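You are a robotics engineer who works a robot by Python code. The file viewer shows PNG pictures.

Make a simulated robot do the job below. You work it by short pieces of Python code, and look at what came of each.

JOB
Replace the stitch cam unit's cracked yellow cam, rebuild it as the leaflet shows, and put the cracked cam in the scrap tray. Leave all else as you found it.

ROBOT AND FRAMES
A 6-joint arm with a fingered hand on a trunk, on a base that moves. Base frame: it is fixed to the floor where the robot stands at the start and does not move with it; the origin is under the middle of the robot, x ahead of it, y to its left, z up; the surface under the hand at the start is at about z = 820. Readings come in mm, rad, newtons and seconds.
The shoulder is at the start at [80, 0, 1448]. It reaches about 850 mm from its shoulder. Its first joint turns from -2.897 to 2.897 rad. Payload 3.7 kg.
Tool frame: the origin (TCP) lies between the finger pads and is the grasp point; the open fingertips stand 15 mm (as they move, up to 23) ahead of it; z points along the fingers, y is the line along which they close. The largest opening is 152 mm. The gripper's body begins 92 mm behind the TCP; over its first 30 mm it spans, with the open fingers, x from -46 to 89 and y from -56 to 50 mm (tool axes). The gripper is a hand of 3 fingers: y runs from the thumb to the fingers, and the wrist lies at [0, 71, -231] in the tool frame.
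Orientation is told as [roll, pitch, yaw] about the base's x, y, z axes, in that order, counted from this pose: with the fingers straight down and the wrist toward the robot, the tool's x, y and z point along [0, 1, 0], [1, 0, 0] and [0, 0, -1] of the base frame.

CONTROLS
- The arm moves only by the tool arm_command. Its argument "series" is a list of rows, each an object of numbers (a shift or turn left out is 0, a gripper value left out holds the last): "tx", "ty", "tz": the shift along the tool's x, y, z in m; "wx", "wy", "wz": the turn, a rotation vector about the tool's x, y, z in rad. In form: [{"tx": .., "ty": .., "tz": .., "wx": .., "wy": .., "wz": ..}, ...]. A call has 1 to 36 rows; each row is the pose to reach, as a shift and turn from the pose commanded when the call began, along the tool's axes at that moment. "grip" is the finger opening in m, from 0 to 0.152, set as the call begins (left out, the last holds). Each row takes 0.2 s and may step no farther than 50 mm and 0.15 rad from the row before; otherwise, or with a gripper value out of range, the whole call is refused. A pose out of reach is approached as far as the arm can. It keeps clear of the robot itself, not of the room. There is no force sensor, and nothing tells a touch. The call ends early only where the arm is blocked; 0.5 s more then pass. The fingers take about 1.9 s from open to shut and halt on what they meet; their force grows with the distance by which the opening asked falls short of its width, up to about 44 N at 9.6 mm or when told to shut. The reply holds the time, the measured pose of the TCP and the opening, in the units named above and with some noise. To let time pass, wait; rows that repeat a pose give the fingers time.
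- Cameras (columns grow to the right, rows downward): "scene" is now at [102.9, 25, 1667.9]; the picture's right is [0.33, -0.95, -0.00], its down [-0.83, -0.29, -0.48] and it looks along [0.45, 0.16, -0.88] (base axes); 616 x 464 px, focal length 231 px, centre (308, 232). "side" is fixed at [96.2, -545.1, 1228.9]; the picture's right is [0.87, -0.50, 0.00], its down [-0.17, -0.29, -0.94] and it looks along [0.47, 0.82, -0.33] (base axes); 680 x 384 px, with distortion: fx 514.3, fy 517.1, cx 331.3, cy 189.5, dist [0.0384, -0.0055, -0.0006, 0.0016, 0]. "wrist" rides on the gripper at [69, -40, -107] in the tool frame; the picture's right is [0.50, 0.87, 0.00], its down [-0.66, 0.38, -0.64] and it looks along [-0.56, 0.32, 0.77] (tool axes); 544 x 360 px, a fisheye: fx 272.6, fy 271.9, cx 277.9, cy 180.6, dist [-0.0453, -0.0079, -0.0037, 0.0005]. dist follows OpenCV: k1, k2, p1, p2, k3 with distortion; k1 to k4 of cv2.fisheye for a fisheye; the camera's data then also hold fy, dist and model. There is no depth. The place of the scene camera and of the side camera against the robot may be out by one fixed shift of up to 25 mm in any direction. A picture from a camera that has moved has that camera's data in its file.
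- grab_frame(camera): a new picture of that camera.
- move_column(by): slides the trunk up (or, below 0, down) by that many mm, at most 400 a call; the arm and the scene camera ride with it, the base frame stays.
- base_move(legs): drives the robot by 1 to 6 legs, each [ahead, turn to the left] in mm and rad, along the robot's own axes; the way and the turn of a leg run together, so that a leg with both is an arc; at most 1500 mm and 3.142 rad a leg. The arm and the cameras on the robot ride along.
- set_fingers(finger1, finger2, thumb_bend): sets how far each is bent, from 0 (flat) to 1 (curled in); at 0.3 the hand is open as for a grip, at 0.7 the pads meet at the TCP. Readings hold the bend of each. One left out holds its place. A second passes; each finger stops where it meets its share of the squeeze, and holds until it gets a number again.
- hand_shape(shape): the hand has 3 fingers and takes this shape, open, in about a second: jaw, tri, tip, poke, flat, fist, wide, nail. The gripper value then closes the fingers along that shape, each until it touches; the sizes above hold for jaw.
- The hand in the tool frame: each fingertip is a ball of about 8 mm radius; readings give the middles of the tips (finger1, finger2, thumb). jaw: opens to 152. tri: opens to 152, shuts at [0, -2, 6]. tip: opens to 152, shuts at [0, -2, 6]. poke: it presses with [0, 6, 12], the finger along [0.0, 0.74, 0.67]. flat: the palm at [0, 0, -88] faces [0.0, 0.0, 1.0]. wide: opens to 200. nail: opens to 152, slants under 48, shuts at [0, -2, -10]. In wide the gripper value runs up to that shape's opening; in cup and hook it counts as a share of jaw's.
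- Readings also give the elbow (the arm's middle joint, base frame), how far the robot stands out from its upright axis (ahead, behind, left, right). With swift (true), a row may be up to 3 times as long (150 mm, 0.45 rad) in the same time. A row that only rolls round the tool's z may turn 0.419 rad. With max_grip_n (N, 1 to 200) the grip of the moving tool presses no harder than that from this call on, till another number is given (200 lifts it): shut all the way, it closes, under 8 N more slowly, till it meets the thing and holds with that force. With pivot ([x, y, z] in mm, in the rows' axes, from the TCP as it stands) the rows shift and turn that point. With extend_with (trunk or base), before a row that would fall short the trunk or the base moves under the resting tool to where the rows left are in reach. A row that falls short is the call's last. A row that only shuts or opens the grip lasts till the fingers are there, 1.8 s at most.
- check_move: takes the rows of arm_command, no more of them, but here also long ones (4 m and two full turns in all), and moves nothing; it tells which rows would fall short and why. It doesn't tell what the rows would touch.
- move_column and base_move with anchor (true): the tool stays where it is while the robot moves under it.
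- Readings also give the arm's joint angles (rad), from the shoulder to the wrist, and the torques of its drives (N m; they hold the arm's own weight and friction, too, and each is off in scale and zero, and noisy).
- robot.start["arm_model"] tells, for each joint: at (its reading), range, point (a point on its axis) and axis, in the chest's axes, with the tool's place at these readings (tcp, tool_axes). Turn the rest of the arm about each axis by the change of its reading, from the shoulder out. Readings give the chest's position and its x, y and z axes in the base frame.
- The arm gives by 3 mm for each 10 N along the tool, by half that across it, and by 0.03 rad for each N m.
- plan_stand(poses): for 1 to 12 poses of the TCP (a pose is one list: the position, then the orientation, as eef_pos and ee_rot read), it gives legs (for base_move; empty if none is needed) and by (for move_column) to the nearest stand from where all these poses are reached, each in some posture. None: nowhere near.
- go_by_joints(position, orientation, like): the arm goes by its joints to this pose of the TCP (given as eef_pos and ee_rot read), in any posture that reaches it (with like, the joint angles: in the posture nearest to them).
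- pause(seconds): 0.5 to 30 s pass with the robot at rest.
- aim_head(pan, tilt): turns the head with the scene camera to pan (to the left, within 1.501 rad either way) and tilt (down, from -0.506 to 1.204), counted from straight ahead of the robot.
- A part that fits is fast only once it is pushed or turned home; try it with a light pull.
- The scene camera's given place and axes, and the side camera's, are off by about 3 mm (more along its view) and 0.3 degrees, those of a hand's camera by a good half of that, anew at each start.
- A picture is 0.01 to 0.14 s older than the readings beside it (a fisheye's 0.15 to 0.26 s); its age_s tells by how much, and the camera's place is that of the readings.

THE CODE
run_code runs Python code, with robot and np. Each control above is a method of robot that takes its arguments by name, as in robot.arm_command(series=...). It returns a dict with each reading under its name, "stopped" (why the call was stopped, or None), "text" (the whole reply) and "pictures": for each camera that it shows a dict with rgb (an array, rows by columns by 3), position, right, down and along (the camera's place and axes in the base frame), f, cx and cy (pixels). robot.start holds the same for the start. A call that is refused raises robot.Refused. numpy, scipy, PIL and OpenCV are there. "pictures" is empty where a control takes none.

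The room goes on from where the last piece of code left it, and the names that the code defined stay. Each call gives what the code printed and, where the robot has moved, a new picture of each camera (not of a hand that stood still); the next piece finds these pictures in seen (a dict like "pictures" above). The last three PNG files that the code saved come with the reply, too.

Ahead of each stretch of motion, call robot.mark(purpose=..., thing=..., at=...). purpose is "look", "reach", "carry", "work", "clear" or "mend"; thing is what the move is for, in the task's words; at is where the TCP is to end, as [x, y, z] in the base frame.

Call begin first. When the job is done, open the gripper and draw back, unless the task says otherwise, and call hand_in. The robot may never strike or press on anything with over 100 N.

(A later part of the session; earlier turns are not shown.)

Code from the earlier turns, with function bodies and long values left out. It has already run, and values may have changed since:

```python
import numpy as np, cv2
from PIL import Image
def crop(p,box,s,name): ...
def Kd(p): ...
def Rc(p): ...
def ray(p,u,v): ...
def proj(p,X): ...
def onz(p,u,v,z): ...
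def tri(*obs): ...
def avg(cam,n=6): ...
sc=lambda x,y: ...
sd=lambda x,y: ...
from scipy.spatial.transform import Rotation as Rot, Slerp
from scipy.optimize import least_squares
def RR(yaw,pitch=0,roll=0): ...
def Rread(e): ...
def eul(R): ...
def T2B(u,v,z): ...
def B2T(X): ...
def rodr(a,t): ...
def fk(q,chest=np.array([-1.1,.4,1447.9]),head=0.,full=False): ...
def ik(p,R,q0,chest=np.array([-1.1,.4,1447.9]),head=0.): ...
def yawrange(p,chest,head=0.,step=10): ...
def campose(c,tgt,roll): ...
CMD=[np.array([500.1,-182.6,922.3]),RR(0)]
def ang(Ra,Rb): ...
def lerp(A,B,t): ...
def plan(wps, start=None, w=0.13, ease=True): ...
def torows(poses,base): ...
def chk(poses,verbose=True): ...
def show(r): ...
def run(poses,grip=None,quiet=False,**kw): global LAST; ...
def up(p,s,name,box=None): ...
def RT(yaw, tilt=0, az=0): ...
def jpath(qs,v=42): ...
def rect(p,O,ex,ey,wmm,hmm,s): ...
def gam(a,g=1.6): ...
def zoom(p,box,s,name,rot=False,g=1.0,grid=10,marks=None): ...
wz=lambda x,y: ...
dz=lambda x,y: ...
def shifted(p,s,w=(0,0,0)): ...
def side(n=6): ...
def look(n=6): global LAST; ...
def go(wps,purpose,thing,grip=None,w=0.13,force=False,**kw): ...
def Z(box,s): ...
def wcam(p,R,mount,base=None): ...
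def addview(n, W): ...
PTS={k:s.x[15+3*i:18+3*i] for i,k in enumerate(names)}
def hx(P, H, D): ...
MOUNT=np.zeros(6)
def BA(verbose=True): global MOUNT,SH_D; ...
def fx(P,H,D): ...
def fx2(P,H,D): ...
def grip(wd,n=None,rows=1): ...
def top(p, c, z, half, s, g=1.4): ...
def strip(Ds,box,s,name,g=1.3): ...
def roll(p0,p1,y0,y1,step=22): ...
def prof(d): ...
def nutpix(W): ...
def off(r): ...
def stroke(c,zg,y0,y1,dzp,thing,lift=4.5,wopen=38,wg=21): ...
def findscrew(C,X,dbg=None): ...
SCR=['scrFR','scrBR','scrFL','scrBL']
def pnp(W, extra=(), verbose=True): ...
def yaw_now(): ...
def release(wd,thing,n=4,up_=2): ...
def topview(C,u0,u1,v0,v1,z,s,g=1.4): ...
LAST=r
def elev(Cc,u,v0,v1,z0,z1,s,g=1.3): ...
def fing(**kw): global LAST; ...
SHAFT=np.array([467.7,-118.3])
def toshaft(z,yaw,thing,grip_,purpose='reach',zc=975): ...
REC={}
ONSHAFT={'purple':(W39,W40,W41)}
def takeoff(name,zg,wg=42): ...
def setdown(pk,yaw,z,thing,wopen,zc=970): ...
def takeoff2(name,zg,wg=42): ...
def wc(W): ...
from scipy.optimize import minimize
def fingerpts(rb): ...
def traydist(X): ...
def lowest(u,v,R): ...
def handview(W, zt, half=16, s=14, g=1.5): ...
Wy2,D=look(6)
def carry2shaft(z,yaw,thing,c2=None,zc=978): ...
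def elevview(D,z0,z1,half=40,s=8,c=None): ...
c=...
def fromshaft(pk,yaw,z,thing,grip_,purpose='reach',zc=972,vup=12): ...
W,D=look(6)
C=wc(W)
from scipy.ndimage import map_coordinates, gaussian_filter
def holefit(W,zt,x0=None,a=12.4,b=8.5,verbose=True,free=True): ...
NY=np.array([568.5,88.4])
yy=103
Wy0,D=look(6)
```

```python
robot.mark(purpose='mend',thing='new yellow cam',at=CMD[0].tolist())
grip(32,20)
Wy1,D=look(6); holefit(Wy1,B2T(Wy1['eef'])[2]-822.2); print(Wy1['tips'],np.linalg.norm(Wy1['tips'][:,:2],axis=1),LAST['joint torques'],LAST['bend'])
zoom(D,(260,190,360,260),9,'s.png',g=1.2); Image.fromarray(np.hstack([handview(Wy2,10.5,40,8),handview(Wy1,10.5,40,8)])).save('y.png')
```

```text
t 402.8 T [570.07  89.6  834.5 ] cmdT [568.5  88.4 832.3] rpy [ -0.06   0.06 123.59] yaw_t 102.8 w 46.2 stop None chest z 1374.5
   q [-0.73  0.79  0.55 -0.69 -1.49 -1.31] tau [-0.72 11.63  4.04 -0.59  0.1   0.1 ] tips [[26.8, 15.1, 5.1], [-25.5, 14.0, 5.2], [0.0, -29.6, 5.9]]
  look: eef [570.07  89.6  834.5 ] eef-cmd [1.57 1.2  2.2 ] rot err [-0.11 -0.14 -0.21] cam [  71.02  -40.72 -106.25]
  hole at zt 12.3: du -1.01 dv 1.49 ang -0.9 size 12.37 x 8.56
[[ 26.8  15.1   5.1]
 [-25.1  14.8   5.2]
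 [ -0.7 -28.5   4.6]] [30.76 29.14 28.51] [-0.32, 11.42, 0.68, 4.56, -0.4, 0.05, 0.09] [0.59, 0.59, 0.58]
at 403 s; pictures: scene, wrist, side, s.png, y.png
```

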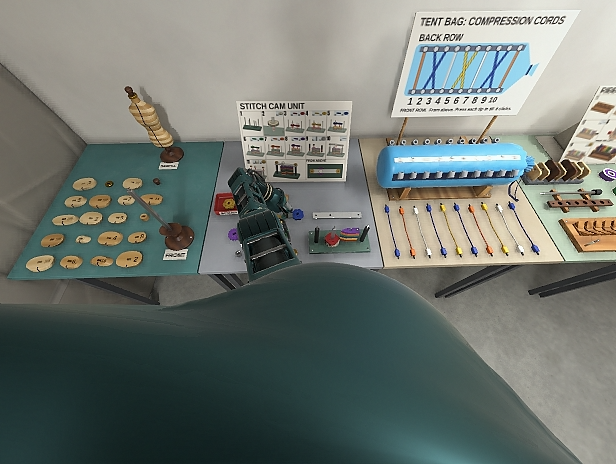

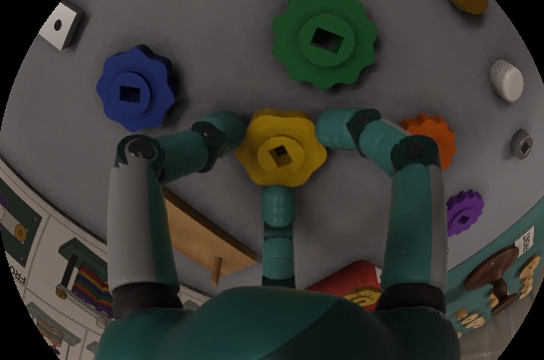

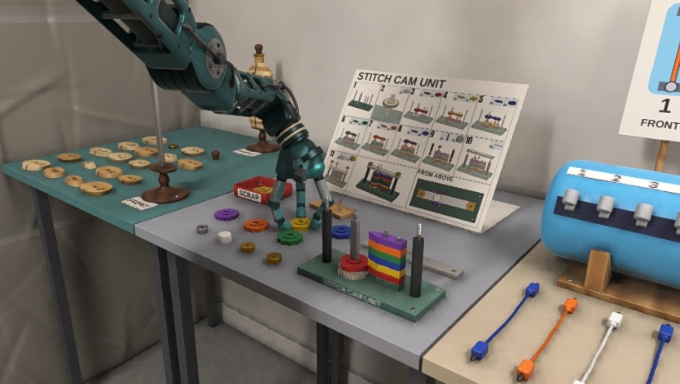

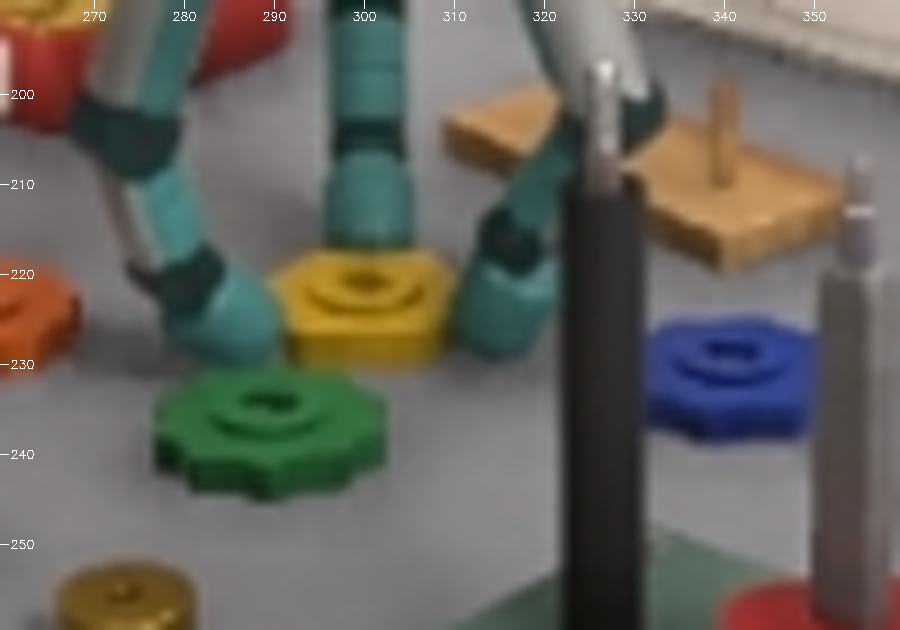

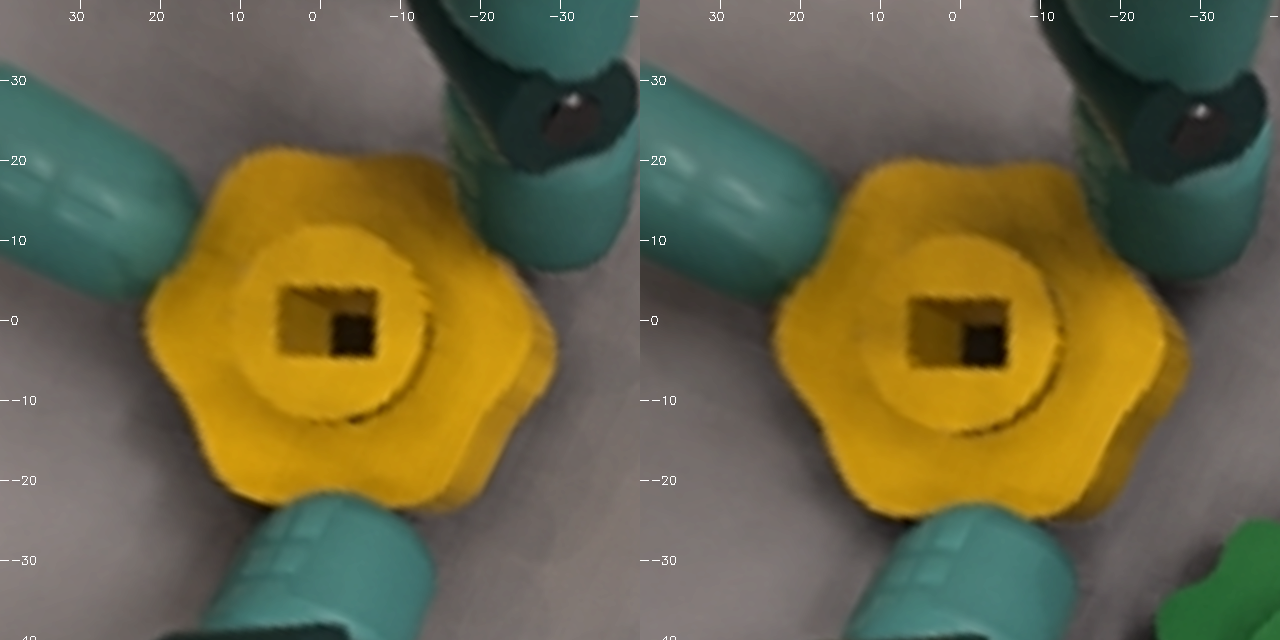

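```python
robot.mark(purpose='carry',thing='new yellow cam',at=T2B(*NY,848).tolist())
run([(T2B(*NY,z),RT(yy)) for z in (834.5,837.5,842,848)])
Wy2b,D=look(6); holefit(Wy2b,12.3); print(Wy2b['tips'],np.linalg.norm(Wy2b['tips'][:,:2],axis=1),LAST['bend'])
Image.fromarray(np.hstack([handview(Wy1,10.5,40,8),handview(Wy2b,10.5,40,8)])).save('y.png'); zoom(D,(260,190,360,260),9,'s.png',g=1.2)
```

```text
t 404.5 T [569.37  89.44 847.2 ] cmdT [568.5  88.4 848. ] rpy [ -0.06   0.17 123.47] yaw_t 102.7 w 42.1 stop None chest z 1374.3
   q [-0.74  0.75  0.68 -0.69 -1.56 -1.36] tau [-0.75 13.52  5.18 -0.64 -0.23 -0.09] tips [[21.5, 13.0, 4.1], [-21.3, 11.7, 4.3], [-0.7, -23.4, 3.5]]
  look: eef [568.88  89.84 846.4 ] eef-cmd [ 0.38  1.44 -1.6 ] rot err [-0.27 -0.11 -0.33] cam [  71.34  -40.83 -106.73]
  hole at zt 12.3: du -0.25 dv -3.65 ang -3.6 size 12.05 x 8.42
[[ 21.5  13.    4.1]
 [-21.3  11.7   4.3]
 [ -0.7 -23.4   3.5]] [25.12 24.3  23.41] [0.62, 0.62, 0.6]
at 405 s; pictures: scene, wrist, side, y.png, s.png
```

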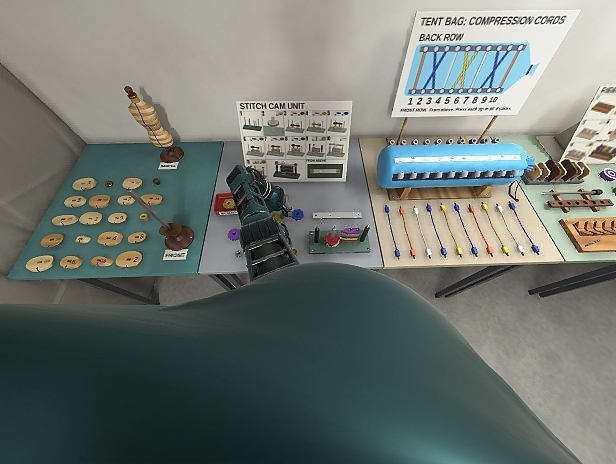

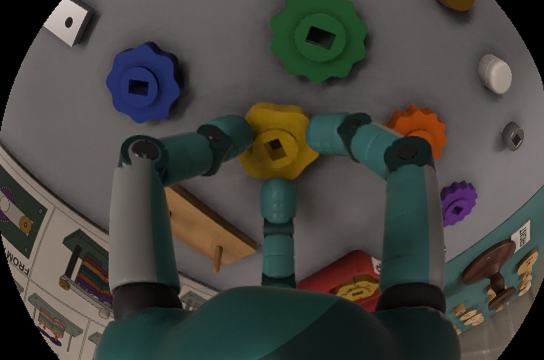

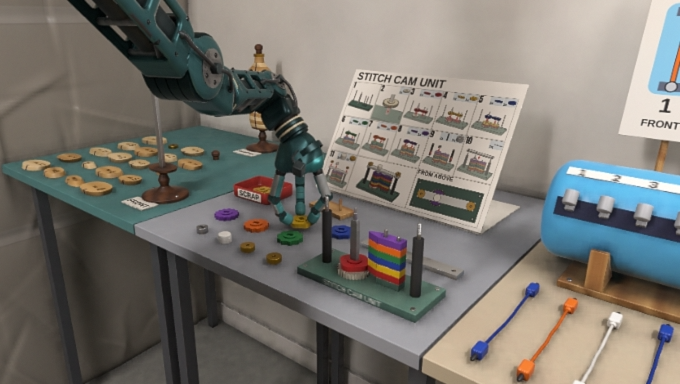

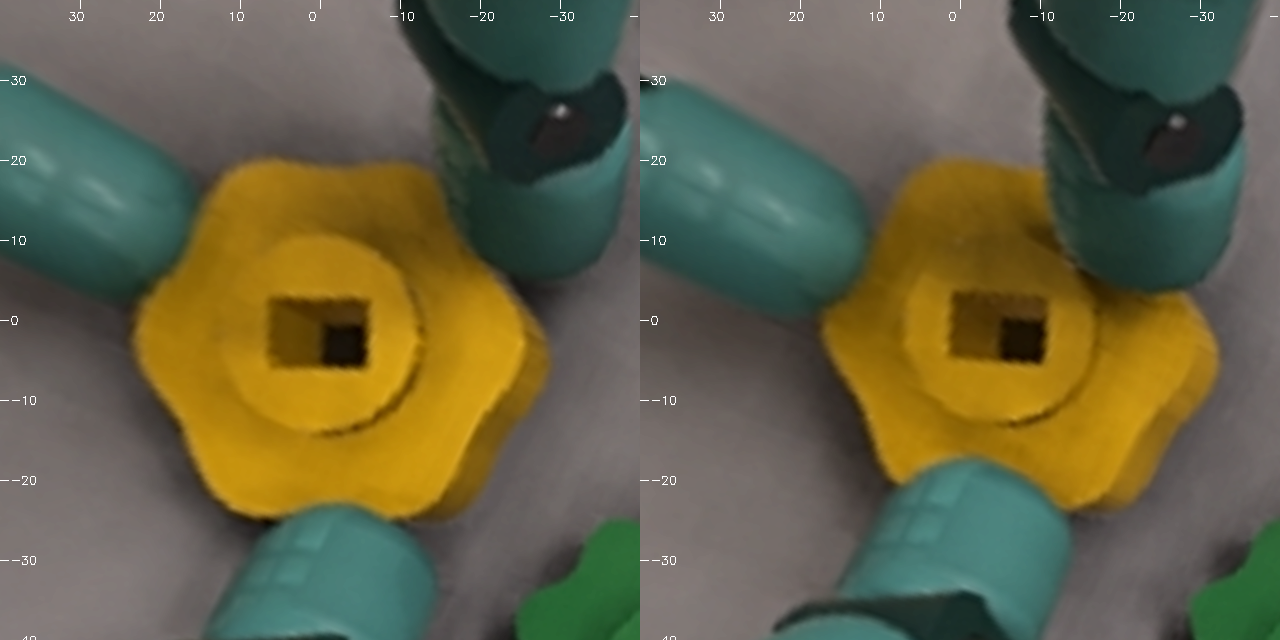

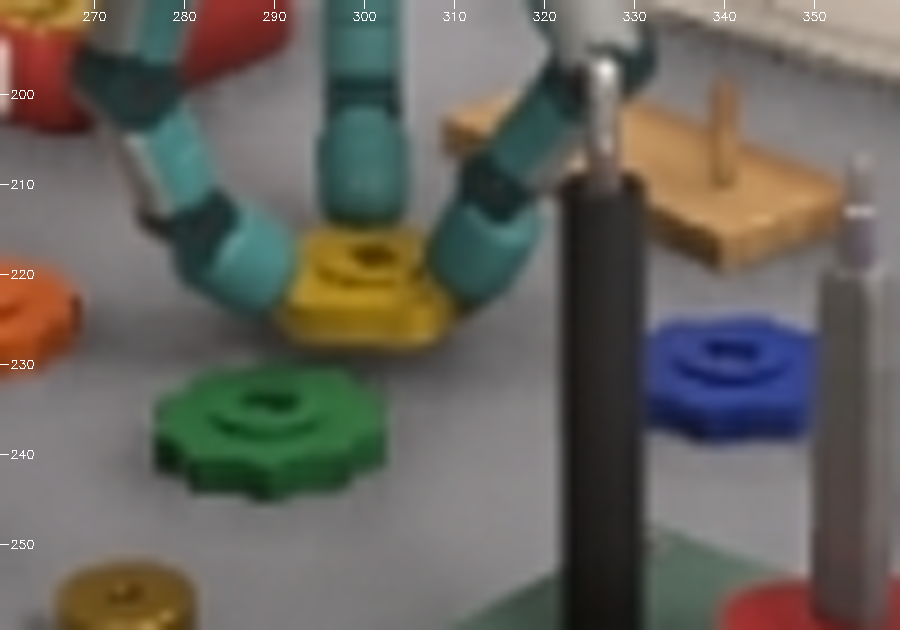

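```python
robot.pause(seconds=1.5)
Wy2c,D2=look(10); holefit(Wy2c,12.3); print(Wy2c['tips'],np.linalg.norm(Wy2c['tips'][:,:2],axis=1),LAST['bend'],LAST['gripper_width'])
D2=side(24)
zoom(D2,(270,200,330,240),20,'s.png',g=1.1); zoom(Wy2c,(200,80,360,240),6,'y.png',g=1.6)
```

```text
look: eef [569.01  89.9  846.5 ] eef-cmd [ 0.51  1.5  -1.5 ] rot err [-0.21 -0.21 -0.33] cam [  71.19  -40.91 -106.87]
  hole at zt 12.3: du -0.23 dv -3.65 ang -3.6 size 12.04 x 8.46
[[ 21.5  13.    4.1]
 [-21.3  11.7   4.3]
 [ -0.7 -23.4   3.5]] [25.12 24.3  23.41] [0.62, 0.62, 0.6] 42.1
at 407 s; pictures: scene, wrist, side, s.png, y.png
```

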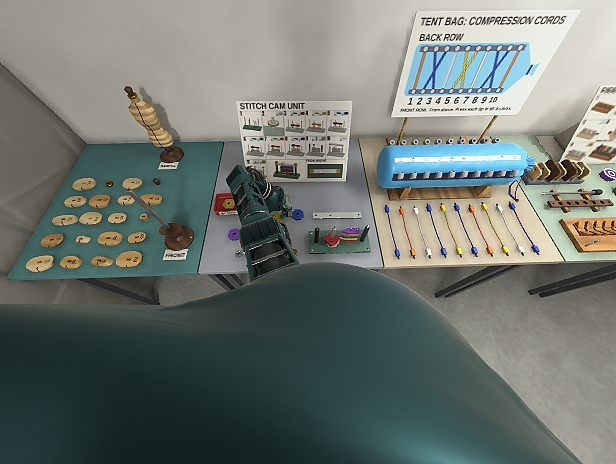

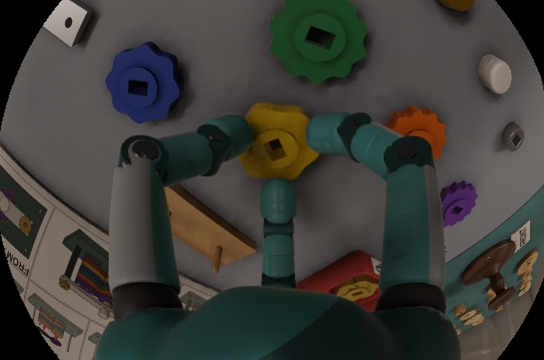

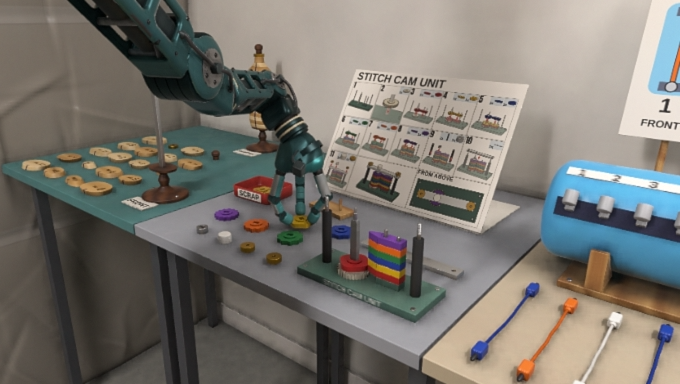

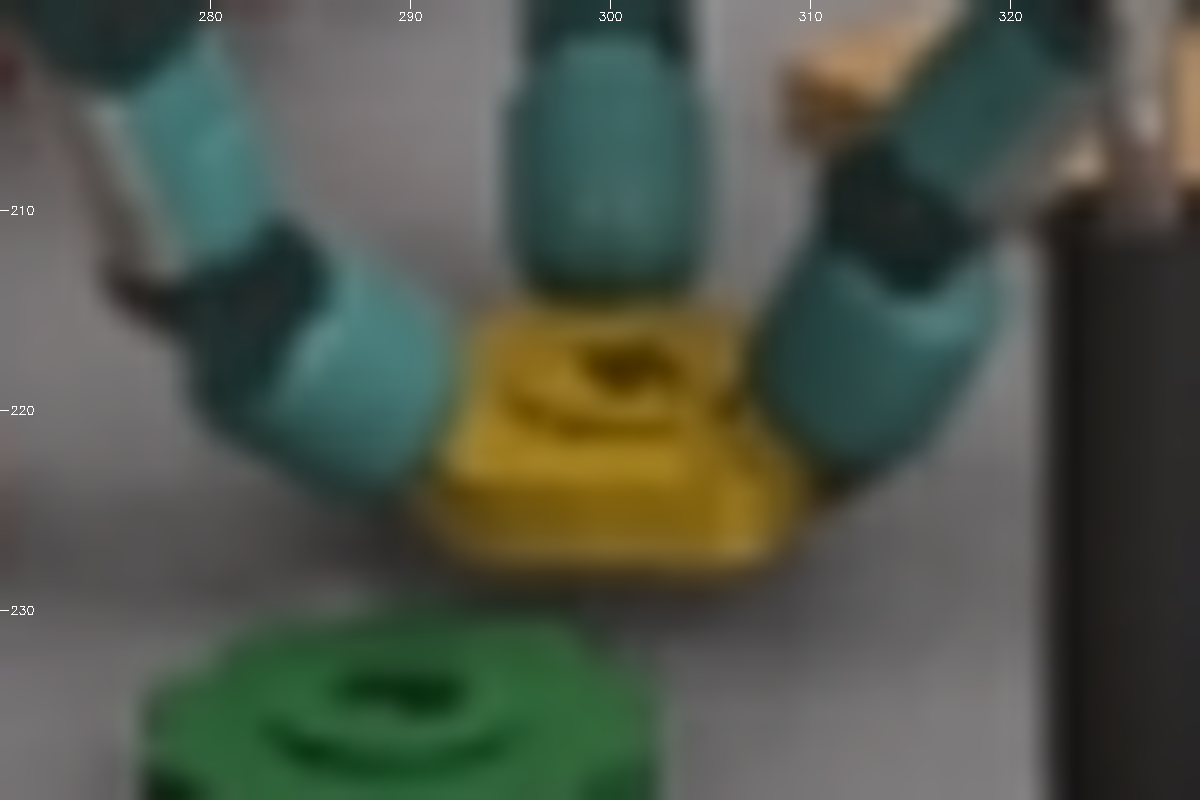

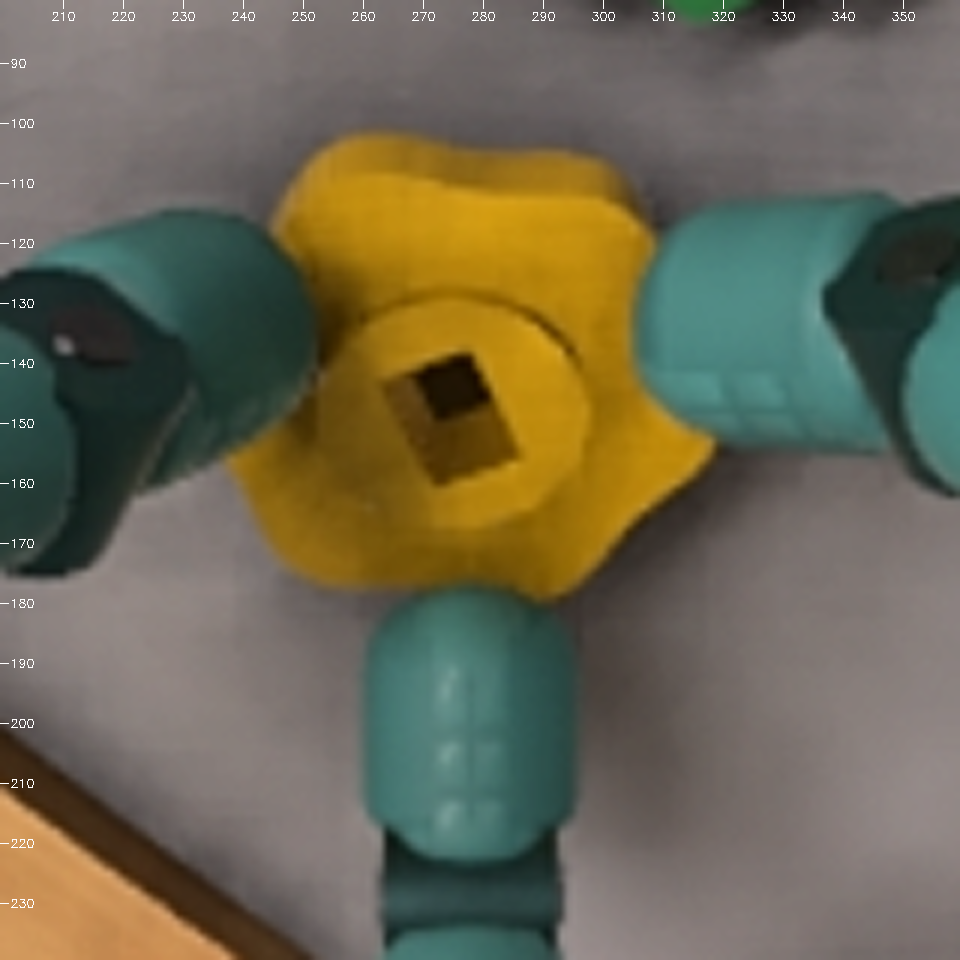

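```python
def cam_model(nl,r0,r1,zd=2.0,A=12.4,B=8.5,Rh=12.2):
    # points and outward normals in the cam's frame (x along v/long axis, origin hub top)
    P=[];N=[];K=[]
    for th in np.radians(np.arange(0,360,4)):
        r=r0+r1*np.cos(nl*th); dr=-r1*nl*np.sin(nl*th); e=np.array([np.cos(th),np.sin(th),0]); t=np.array([-np.sin(th),np.cos(th),0])
        n=e*r-t*dr; P.append(e*r-[0,0,zd]); N.append(n/np.linalg.norm(n)); K.append(0)
    for t in np.linspace(-.4,.4,9):
        for sg in (1,-1):
            P.append([t*A,sg*B/2,0]);N.append([0,sg,0]);K.append(1);P.append([sg*A/2,t*B,0]);N.append([sg,0,0]);K.append(1)
    return np.array(P,float),np.array(N,float),np.array(K)
def camfit(W,x0,nl=6,r0=23.1,r1=1.15,shape=False,draw=None,hue=None):
    C=wcam(T2B(0,0,0),RT(123),MOUNT,W); img=W['rgb'].astype(float)
    F=[gaussian_filter(np.log(img[...,c]+12),.5) for c in range(3)]
    E=np.array([T2B(0,1,0),T2B(-1,0,0),[0,0,1.]]).T
    def pts(x):
        P,N,K=cam_model(nl,*(x[6:9] if len(x)>6 else (r0,r1,2.0)))
        Rm=Rot.from_rotvec(T2B(x[4],x[5],0)*np.pi/180).as_matrix()@rodr([0,0,1],np.radians(x[3]))@E
        X=P@Rm.T+T2B(x[0],x[1],-x[2]); a=proj(C,X); b=proj(C,X+N@Rm.T*.5); n=b-a; n/=np.linalg.norm(n,axis=1)[:,None]; return a,n,K,X
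    x=np.array(list(x0)+([r0,r1,2.0] if shape else []),float)
    teal=gaussian_filter(((img[...,1]>img[...,0]*1.25)&(np.abs(img[...,2]-img[...,1])<.2*img[...,1])).astype(float),1.5)
    for it,rng in enumerate((4,3,2,1.5,1.5)):
        a,n,K,X=pts(x); s=np.arange(-rng,rng+.01,.1); Q=a[:,None]+s[None,:,None]*n[:,None]
        g=sum((map_coordinates(f,[(Q+n[:,None]*.5)[...,1],(Q+n[:,None]*.5)[...,0]],order=1)-map_coordinates(f,[(Q-n[:,None]*.5)[...,1],(Q-n[:,None]*.5)[...,0]],order=1))**2 for f in F)
        k=g.argmax(1); ok=(k>0)&(k<len(s)-1)&(g.max(1)>.004)&(map_coordinates(teal,[a[:,1],a[:,0]],order=1)<.04); T=Q[np.arange(len(a)),k]
        def f(y):
            b=pts(y)[0]; return (((b-T)*n).sum(1)*np.where(K==1,1.5,1))[ok]
        r=least_squares(f,x,loss='soft_l1',f_scale=.25); x=r.x
    print('  cam: du %.2f dv %.2f zt %.2f ang %.1f tilt(u,v axes) %.1f %.1f'%tuple(x[:6]),np.round(x[6:],2),'n',ok.sum(),'med %.2f'%np.median(np.abs(r.fun)))
    if draw: return x,zoom(W,(215,85,340,210),5,draw,g=1.6,marks=[pts(x)[0][ok]],grid=0)
    return x
x,i1=camfit(Wy0,[-1.3,1,13.2,2,0,0],shape=True,draw='y.png')
x,i2=camfit(Wy1,[-1,1.5,12.3,-1,0,0],r0=x[6],r1=x[7],draw='y.png') if True else 0
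YS=camfit(W,[1.9,2.4,28,6,0,0],shape=True)
camfit(Wy2,[.2,0,11.7,-2,0,0],r0=YS[6],r1=YS[7])
x,i3=camfit(Wy2c,[1,-1.5,16,-3.6,0,0],r0=YS[6],r1=YS[7],draw='y.png')
Image.fromarray(np.hstack([i1,i2,i3])).save('y.png')
```

```text
cam: du -1.99 dv -0.47 zt 10.82 ang 1.4 tilt(u,v axes) 0.3 0.5 [23.45  1.43  2.56] n 123 med 0.21
  cam: du -1.49 dv 0.67 zt 11.10 ang -1.6 tilt(u,v axes) 0.1 0.6 [] n 100 med 0.39
  cam: du 0.83 dv 0.59 zt 24.62 ang 7.1 tilt(u,v axes) -0.9 2.4 [23.35  1.47  2.75] n 124 med 0.21
  cam: du 0.07 dv -0.13 zt 11.53 ang -3.0 tilt(u,v axes) -0.5 0.7 [] n 100 med 0.37
  cam: du 0.28 dv -2.44 zt 14.59 ang -4.7 tilt(u,v axes) -1.2 2.1 [] n 84 med 0.35
at 407 s; pictures: y.png
```

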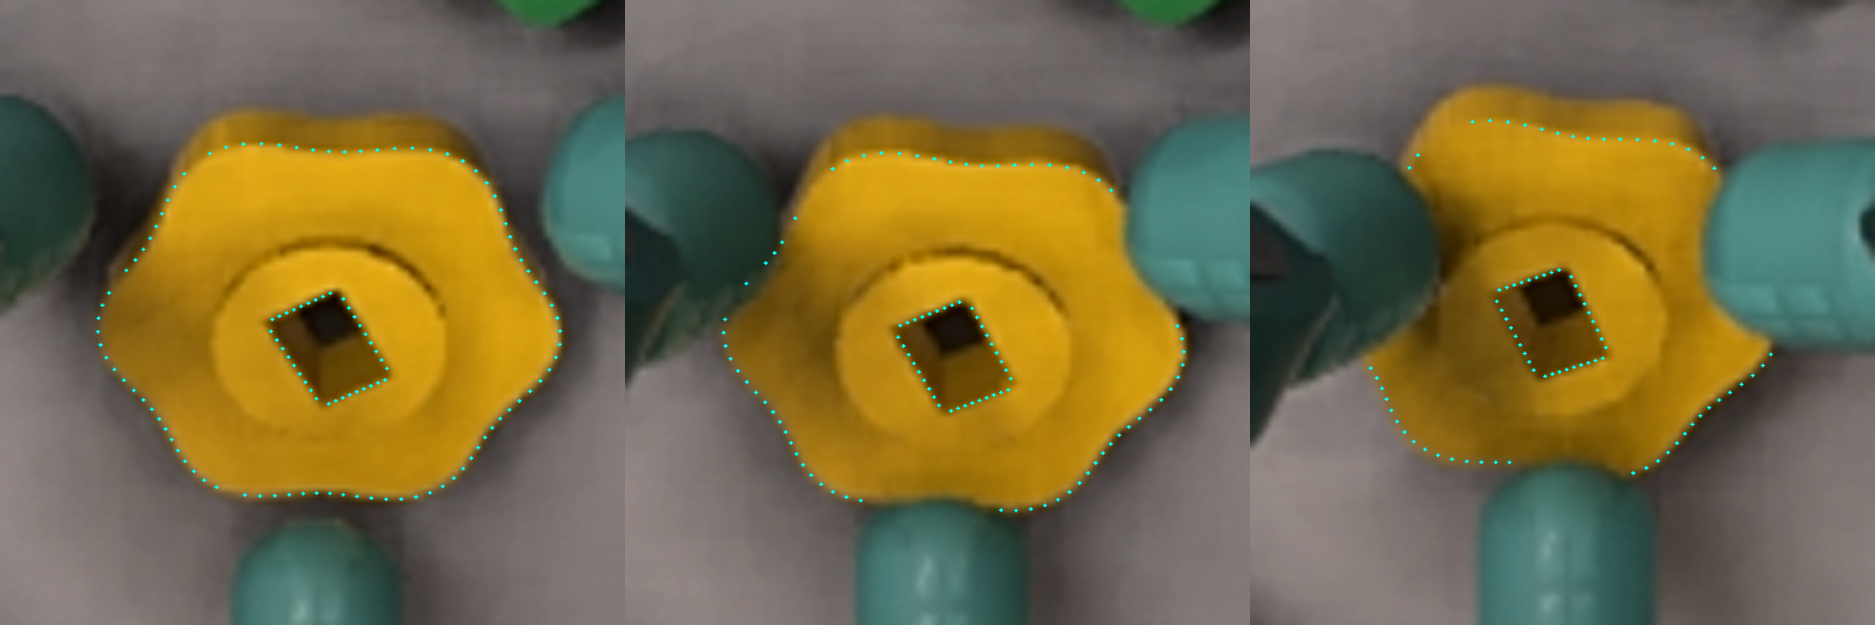

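```python
robot.mark(purpose='mend',thing='new yellow cam',at=CMD[0].tolist())
grip(24,10)
Wy2d,D2=look(8); print(Wy2d['tips'],np.linalg.norm(Wy2d['tips'][:,:2],axis=1),LAST['bend'],LAST['gripper_width'])
D2=side(16)
zoom(D2,(270,200,330,240),20,'s.png',g=1.1); zoom(Wy2d,(200,80,360,240),5,'y.png',g=1.6)
```

```text
t 407.7 T [569.01  89.9  846.5 ] cmdT [568.5  88.4 848. ] rpy [ -0.06   0.29 123.47] yaw_t 102.7 w 41.8 stop None chest z 1374.3
   q [-0.74  0.75  0.68 -0.69 -1.56 -1.36] tau [-0.4  14.19  5.16 -0.67 -0.15  0.01] tips [[21.5, 13.0, 4.1], [-21.3, 11.7, 4.3], [0.1, -25.7, 4.1]]
  look: eef [569.01  89.9  846.5 ] eef-cmd [ 0.51  1.5  -1.5 ] rot err [-0.21 -0.21 -0.33] cam [  71.19  -40.91 -106.87]
[[ 21.5  13.    4.1]
 [-21.3  11.7   4.3]
 [  0.1 -25.7   4.1]] [25.12 24.3  25.7 ] [0.62, 0.62, 0.6] 41.7
at 408 s; pictures: scene, wrist, side, s.png, y.png
```

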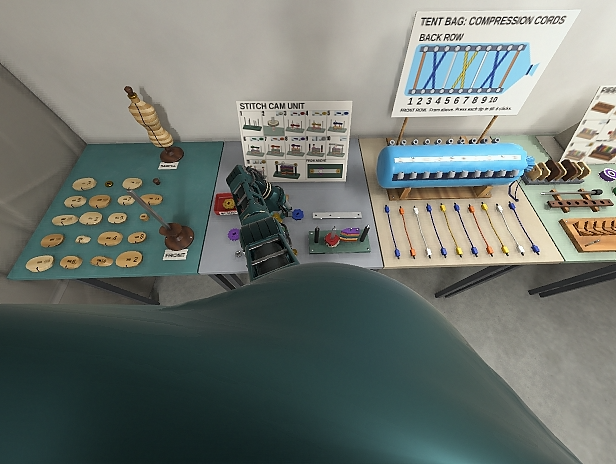

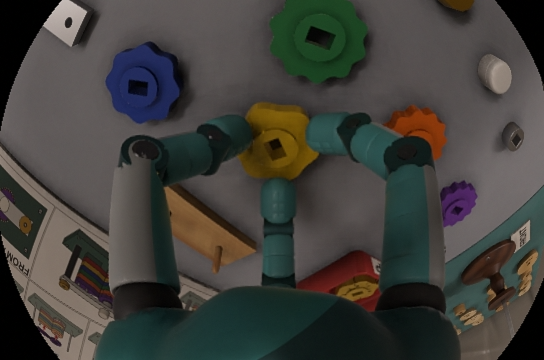

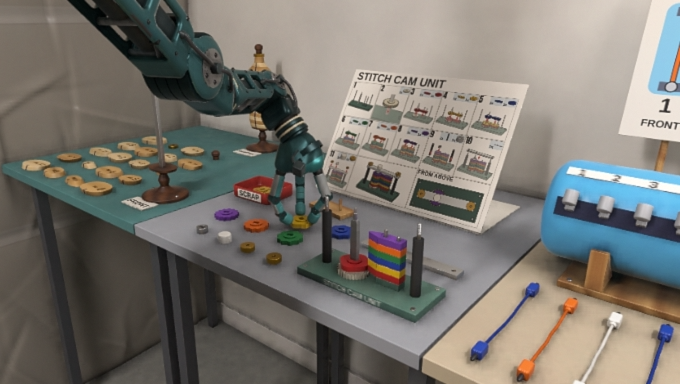

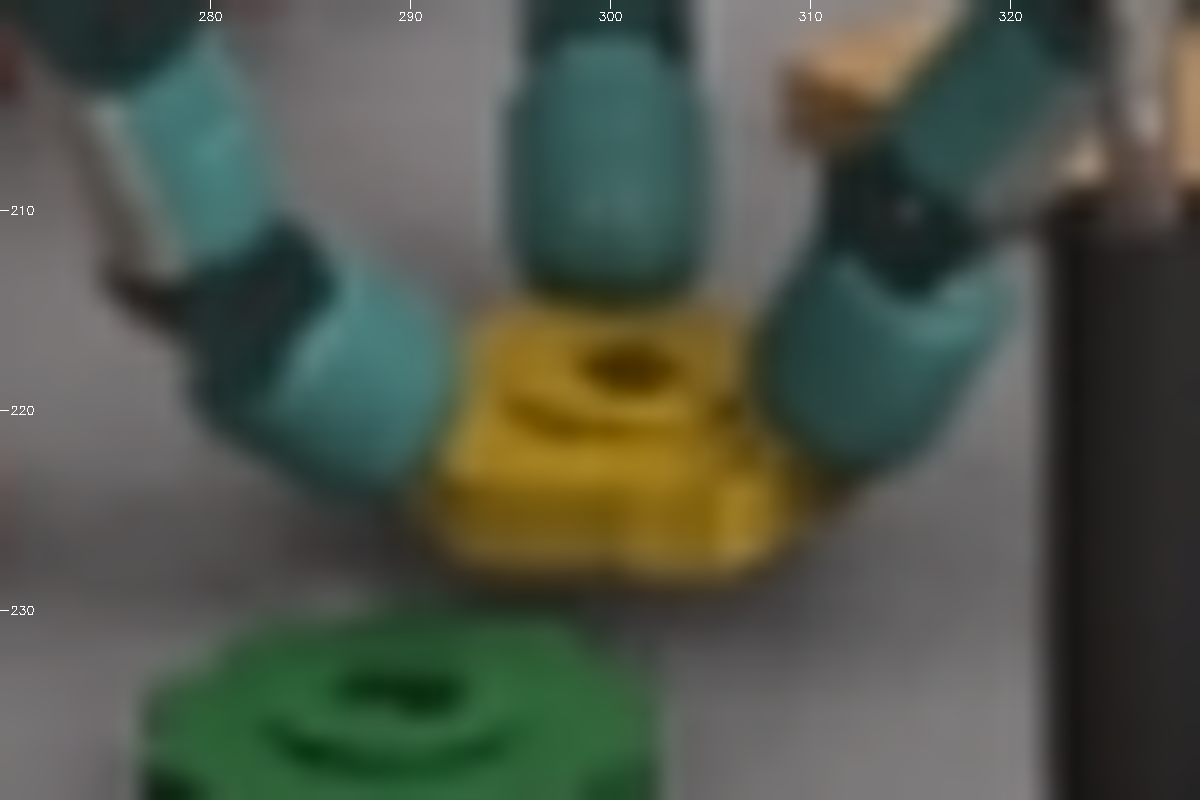

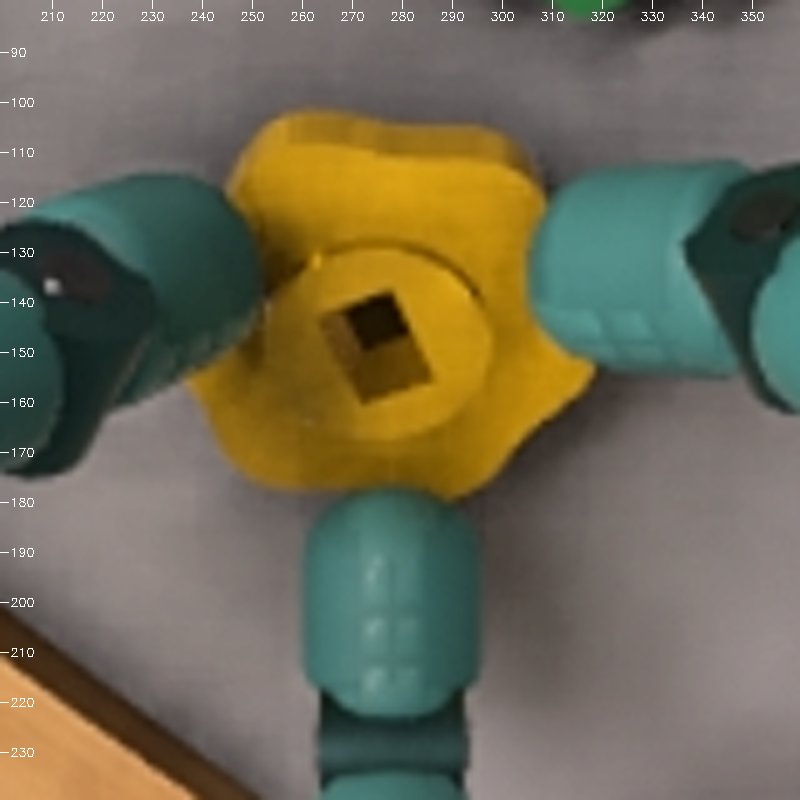

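```python
def cf(W,x0,**kw):
    return camfit(W,x0,**kw)
_cm=cam_model
def cam_model(nl,r0,r1,zd=2.6,**k): return _cm(nl,r0,r1,2.6 if zd==2.0 else zd,**k)
xa=camfit(Wy2d,[.3,-2.4,14.6,-4,0,0],r0=23.4,r1=1.45)
robot.mark(purpose='carry',thing='new yellow cam',at=T2B(*NY,885).tolist())
run([(T2B(*NY,z),RT(yy)) for z in (856,876,885)],max_grip_n=14)
Wy2e,D2=look(8); print(np.linalg.norm(Wy2e['tips'][:,:2],axis=1),LAST['gripper_width'])
xb,i_=camfit(Wy2e,xa,r0=23.4,r1=1.45,draw='y.png')
zoom(side(12),(270,175,330,215),14,'s.png',g=1.1)
```

```text
cam: du 0.30 dv -2.39 zt 14.66 ang -4.0 tilt(u,v axes) -0.9 1.7 [] n 86 med 0.20
t 409.1 T [567.16  89.53 883.8 ] cmdT [568.5  88.4 885. ] rpy [  0.06   0.29 123.47] yaw_t 102.7 w 41.5 stop None chest z 1374.3
   q [-0.73  0.71  0.9  -0.7  -1.7  -1.48] tau [-1.25 14.2   5.76 -0.73 -0.17 -0.09] tips [[21.5, 13.0, 4.1], [-21.3, 11.7, 4.3], [0.1, -25.7, 4.1]]
  look: eef [567.24  90.04 884.1 ] eef-cmd [-1.26  1.64 -0.9 ] rot err [-0.21 -0.21 -0.33] cam [  69.41  -41.85 -107.46]
[25.12 24.3  25.7 ] 41.5
  cam: du 1.60 dv -0.39 zt 19.00 ang -4.3 tilt(u,v axes) 1.1 -1.6 [] n 83 med 0.43
at 410 s; pictures: scene, wrist, side, y.png, s.png
```

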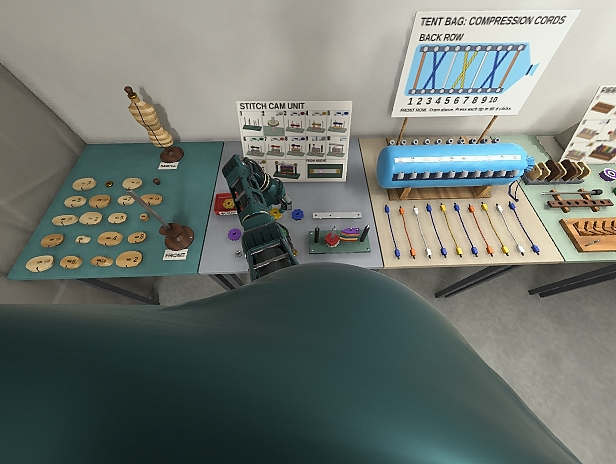

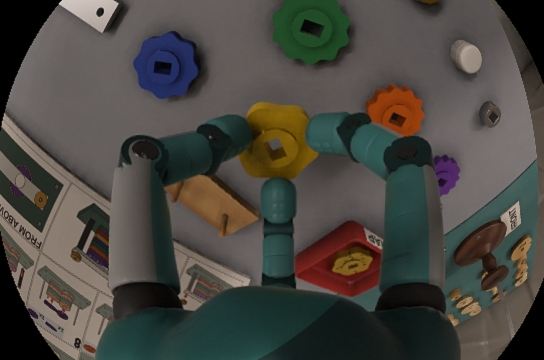

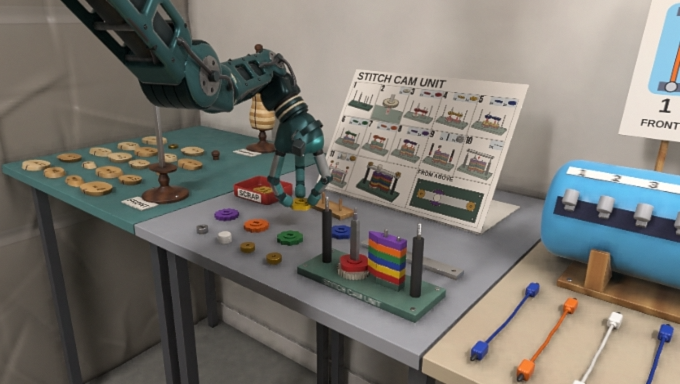

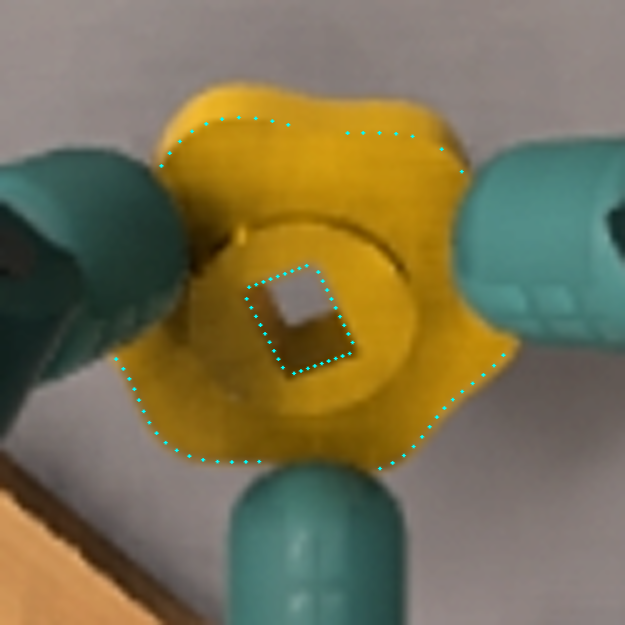

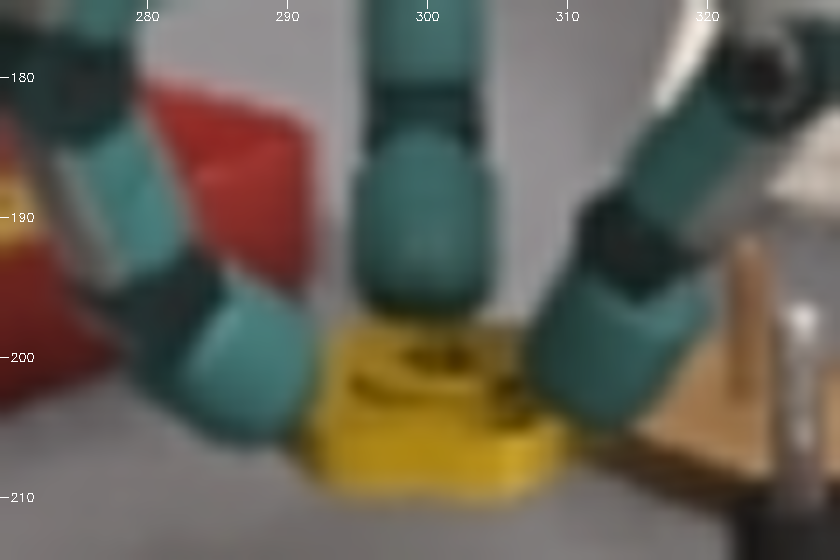

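```python
def shift(Wa,Wb,box):
    x0,y0,x1,y1=box; f=lambda W: gaussian_filter(np.log(W['rgb'].astype(float).sum(2)+20),.6)
    A,B=f(Wa),f(Wb); yy_,xx_=np.mgrid[y0:y1,x0:x1]
    ga=np.gradient(A); gb=np.gradient(B)
    def c(d):
        return -sum((map_coordinates(gb[k],[yy_+d[1],xx_+d[0]],order=3)*ga[k][y0:y1,x0:x1]).sum() for k in (0,1))
    return np.round(minimize(c,[0,0],method='Nelder-Mead',options=dict(initial_simplex=[[0,0],[.5,0],[0,.5]])).x,2)
for nm,box in (('hub arc',(258,126,298,135)),('hole near',(268,151,290,163)),('far rim',(250,168,266,182)),('f1',(304,110,345,160)),('f2',(255,185,300,230)),('th',(205,110,250,165))):
    print(nm,shift(Wy2b,Wy2c,box),shift(Wy2c,Wy2d,box),shift(Wy2d,Wy2e,box))
print(robot.start['text'][:1500])
```

```text
hub arc [-0.03  0.06] [-0.06 -0.14] [-0.06  0.02]
hole near [-0.08 -0.07] [-0.07 -0.37] [-0.06 -0.  ]
far rim [0.02 0.09] [-0.04  0.06] [0.46 1.26]
f1 [0.02 0.07] [-0.17 -0.01] [-0.12  0.09]
f2 [0. 0.] [ 0.01 -0.03] [-0.07  0.02]
th [-0.01  0.02] [-0.32 -0.37] [-0.01  0.04]
t: 0.0
eef_pos: [500.6, -183.0, 921.8]
ee_rot: [-0.001, 0.0, 0.0]
gripper_width: 151.9
shape: jaw
bend: [0.3, 0.3, 0.3]
fingertips: [[72.7, 41.8, 5.9], [-73.5, 42.5, 6.6], [0.1, -83.4, 6.4]]
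joint angles: [0.356, 0.831, 0.0, 0.525, -0.25, -2.011, -0.386]
joint torques: [-0.76, 14.12, 0.78, 4.53, -0.21, -0.59, -0.04]
elbow: [337.3, -98.2, 1243.5]
trunk travel left (down, up): [-808.0, 32.0]
robot x, y, heading: [1.7, 1.1, 0.001]
stands out: [630.0, 268.0, 304.0, 304.0]
chest position: [-1.1, 0.4, 1447.9]
chest axes: [[1.0, 0.0, 0.0], [0.0, 1.0, 0.0001], [0.0, -0.0001, 1.0]]
head pan, tilt: [0.332, 1.072]
at 410 s; pictures: none, as the robot has not moved
```

```python
c2=SHAFT-[.9,-1.5]; ys=125.6
c=B2T(CMD[0]); e=(c2-c[:2])/np.linalg.norm(c2-c[:2])
wps=[(T2B(*(c[:2]+e*20),915),RT(yy+2),22,25),(T2B(*(c2-e*115),984),RT(ys-7),30,25),(T2B(*(c2-e*3),984),RT(ys),26,8),(T2B(*c2,967),RT(ys),8)]
go(wps,'carry','new yellow cam')
Wy3,D=look(8); C=pnp(Wy3); print(LAST['gripper_width'],shift(Wy2e,Wy3,(258,126,298,135)),shift(Wy2e,Wy3,(268,151,290,163)))
D=side(16)
Image.fromarray(handview(Wy3,16.5,34,12)).save('y.png'); Image.fromarray(elevview(D,900,980,45,10)).save('s.png')
```

```text
t 412.5 T [ 465.87 -115.99  968.1 ] cmdT [ 466.8 -116.8  967. ] rpy [  0.    -0.06 146.1 ] yaw_t 125.3 w 41.2 stop None chest z 1374.3
   q [-0.28  0.28  1.99 -0.52 -1.75 -2.51] tau [-0.43  8.87  5.3  -0.45  0.42 -0.03] tips [[21.5, 13.0, 4.1], [-21.3, 11.7, 4.3], [0.1, -25.7, 4.1]]
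  look: eef [ 465.69 -115.92  968.2 ] eef-cmd [-1.11  0.88  1.2 ] rot err [ 0.   0.  -0.3] cam [  68.97  -39.71 -107.4 ]
  pnp n 0 cost 0.0 hand [ 465.74 -115.71  968.4 ] hand-cmd [-1.06  1.09  1.4 ]
41.2 [-0.47  0.02] [-0.36 -0.25]
at 413 s; pictures: scene, wrist, side, y.png, s.png
```

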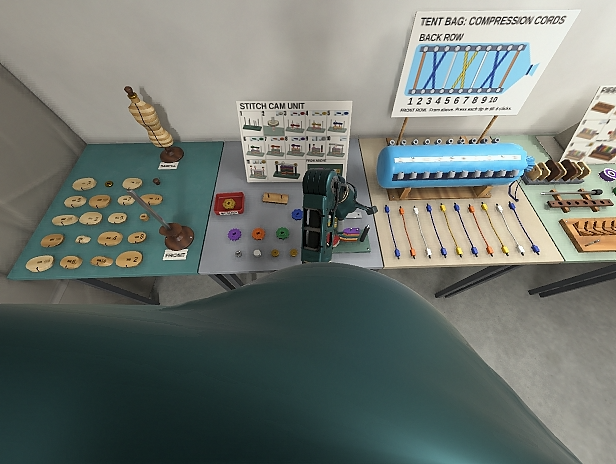

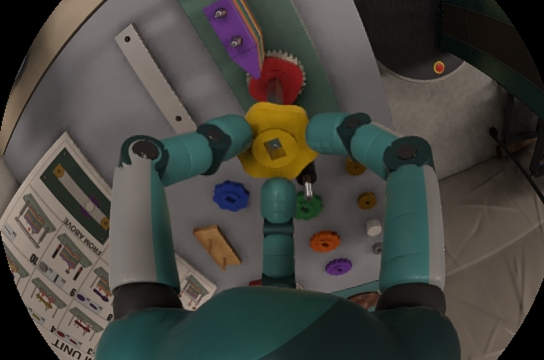

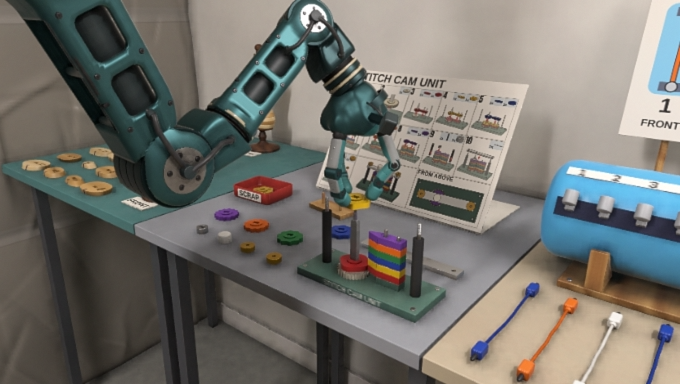

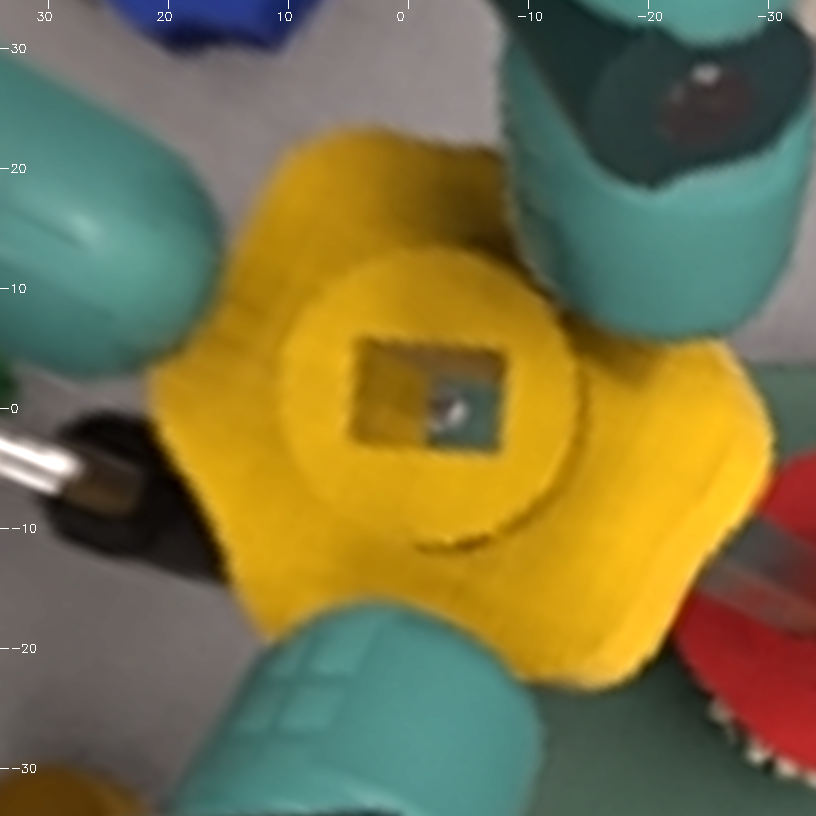

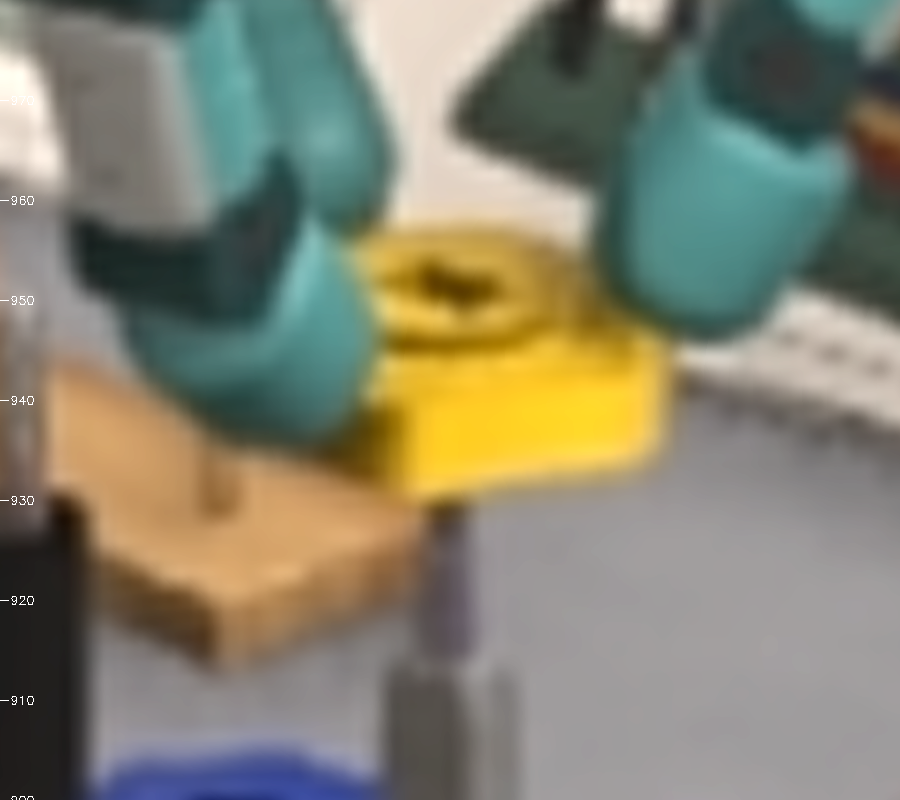

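```python
print({k:np.round(B2T(v),1) for k,v in PTS.items()},SCR)
C=wc(Wy3)
def shaftpts():
    out=[]
    for z in np.arange(850,912,4):
        for du,dv in ((3.8,-5.75),(-3.8,-5.75),(-3.8,5.75)): out.append(T2B(SHAFT[0]+du,SHAFT[1]+dv,z))
    return np.array(out)
zoom(Wy3,(195,0,345,215),6,'y.png',g=1.5,marks=[proj(C,np.array(list(PTS.values()))),proj(C,shaftpts())])
W_=ONSHAFT['yellow'][2]; C_=wc(W_)
zoom(W_,(150,20,380,290),4,'g.png',g=1.5,marks=[proj(C_,np.array(list(PTS.values()))),proj(C_,shaftpts())])
```

```text
{'studR': array([ 467.7, -228.6,  936.5]), 'studL': array([467.3, -62.3, 936.5]), 'knobtop': array([ 467.9, -118.3,  939.9]), 'scrFR': array([ 432.7, -245.6,  827.1]), 'scrBR': array([ 502.6, -245.3,  827.1]), 'scrFL': array([431.9, -45.7, 827.1]), 'cornFR': array([ 424.5, -254.4,  824.9]), 'cornBR': array([ 512. , -253.8,  824.8]), 'cornFL': array([422.9, -36.2, 824.9]), 'scrBL': array([502.6, -45.3, 827. ]), 'brFR': array([ 455.2, -239.5,  923.6]), 'capT1': array([ 460.9, -290.7, 1003.6]), 'capT2': array([ 460.3, -272.3,  973.8]), 'capF1': array([ 406.3, -212.3, 1004.5]), 'capF2': array([ 415.6, -215.2,  970. ]), 'cornBL': array([512., -39., 828.]), 'nutRp': array([426.5,  21.3, 824.7])} ['scrFR', 'scrBR', 'scrFL', 'scrBL']
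at 413 s; pictures: y.png, g.png
```

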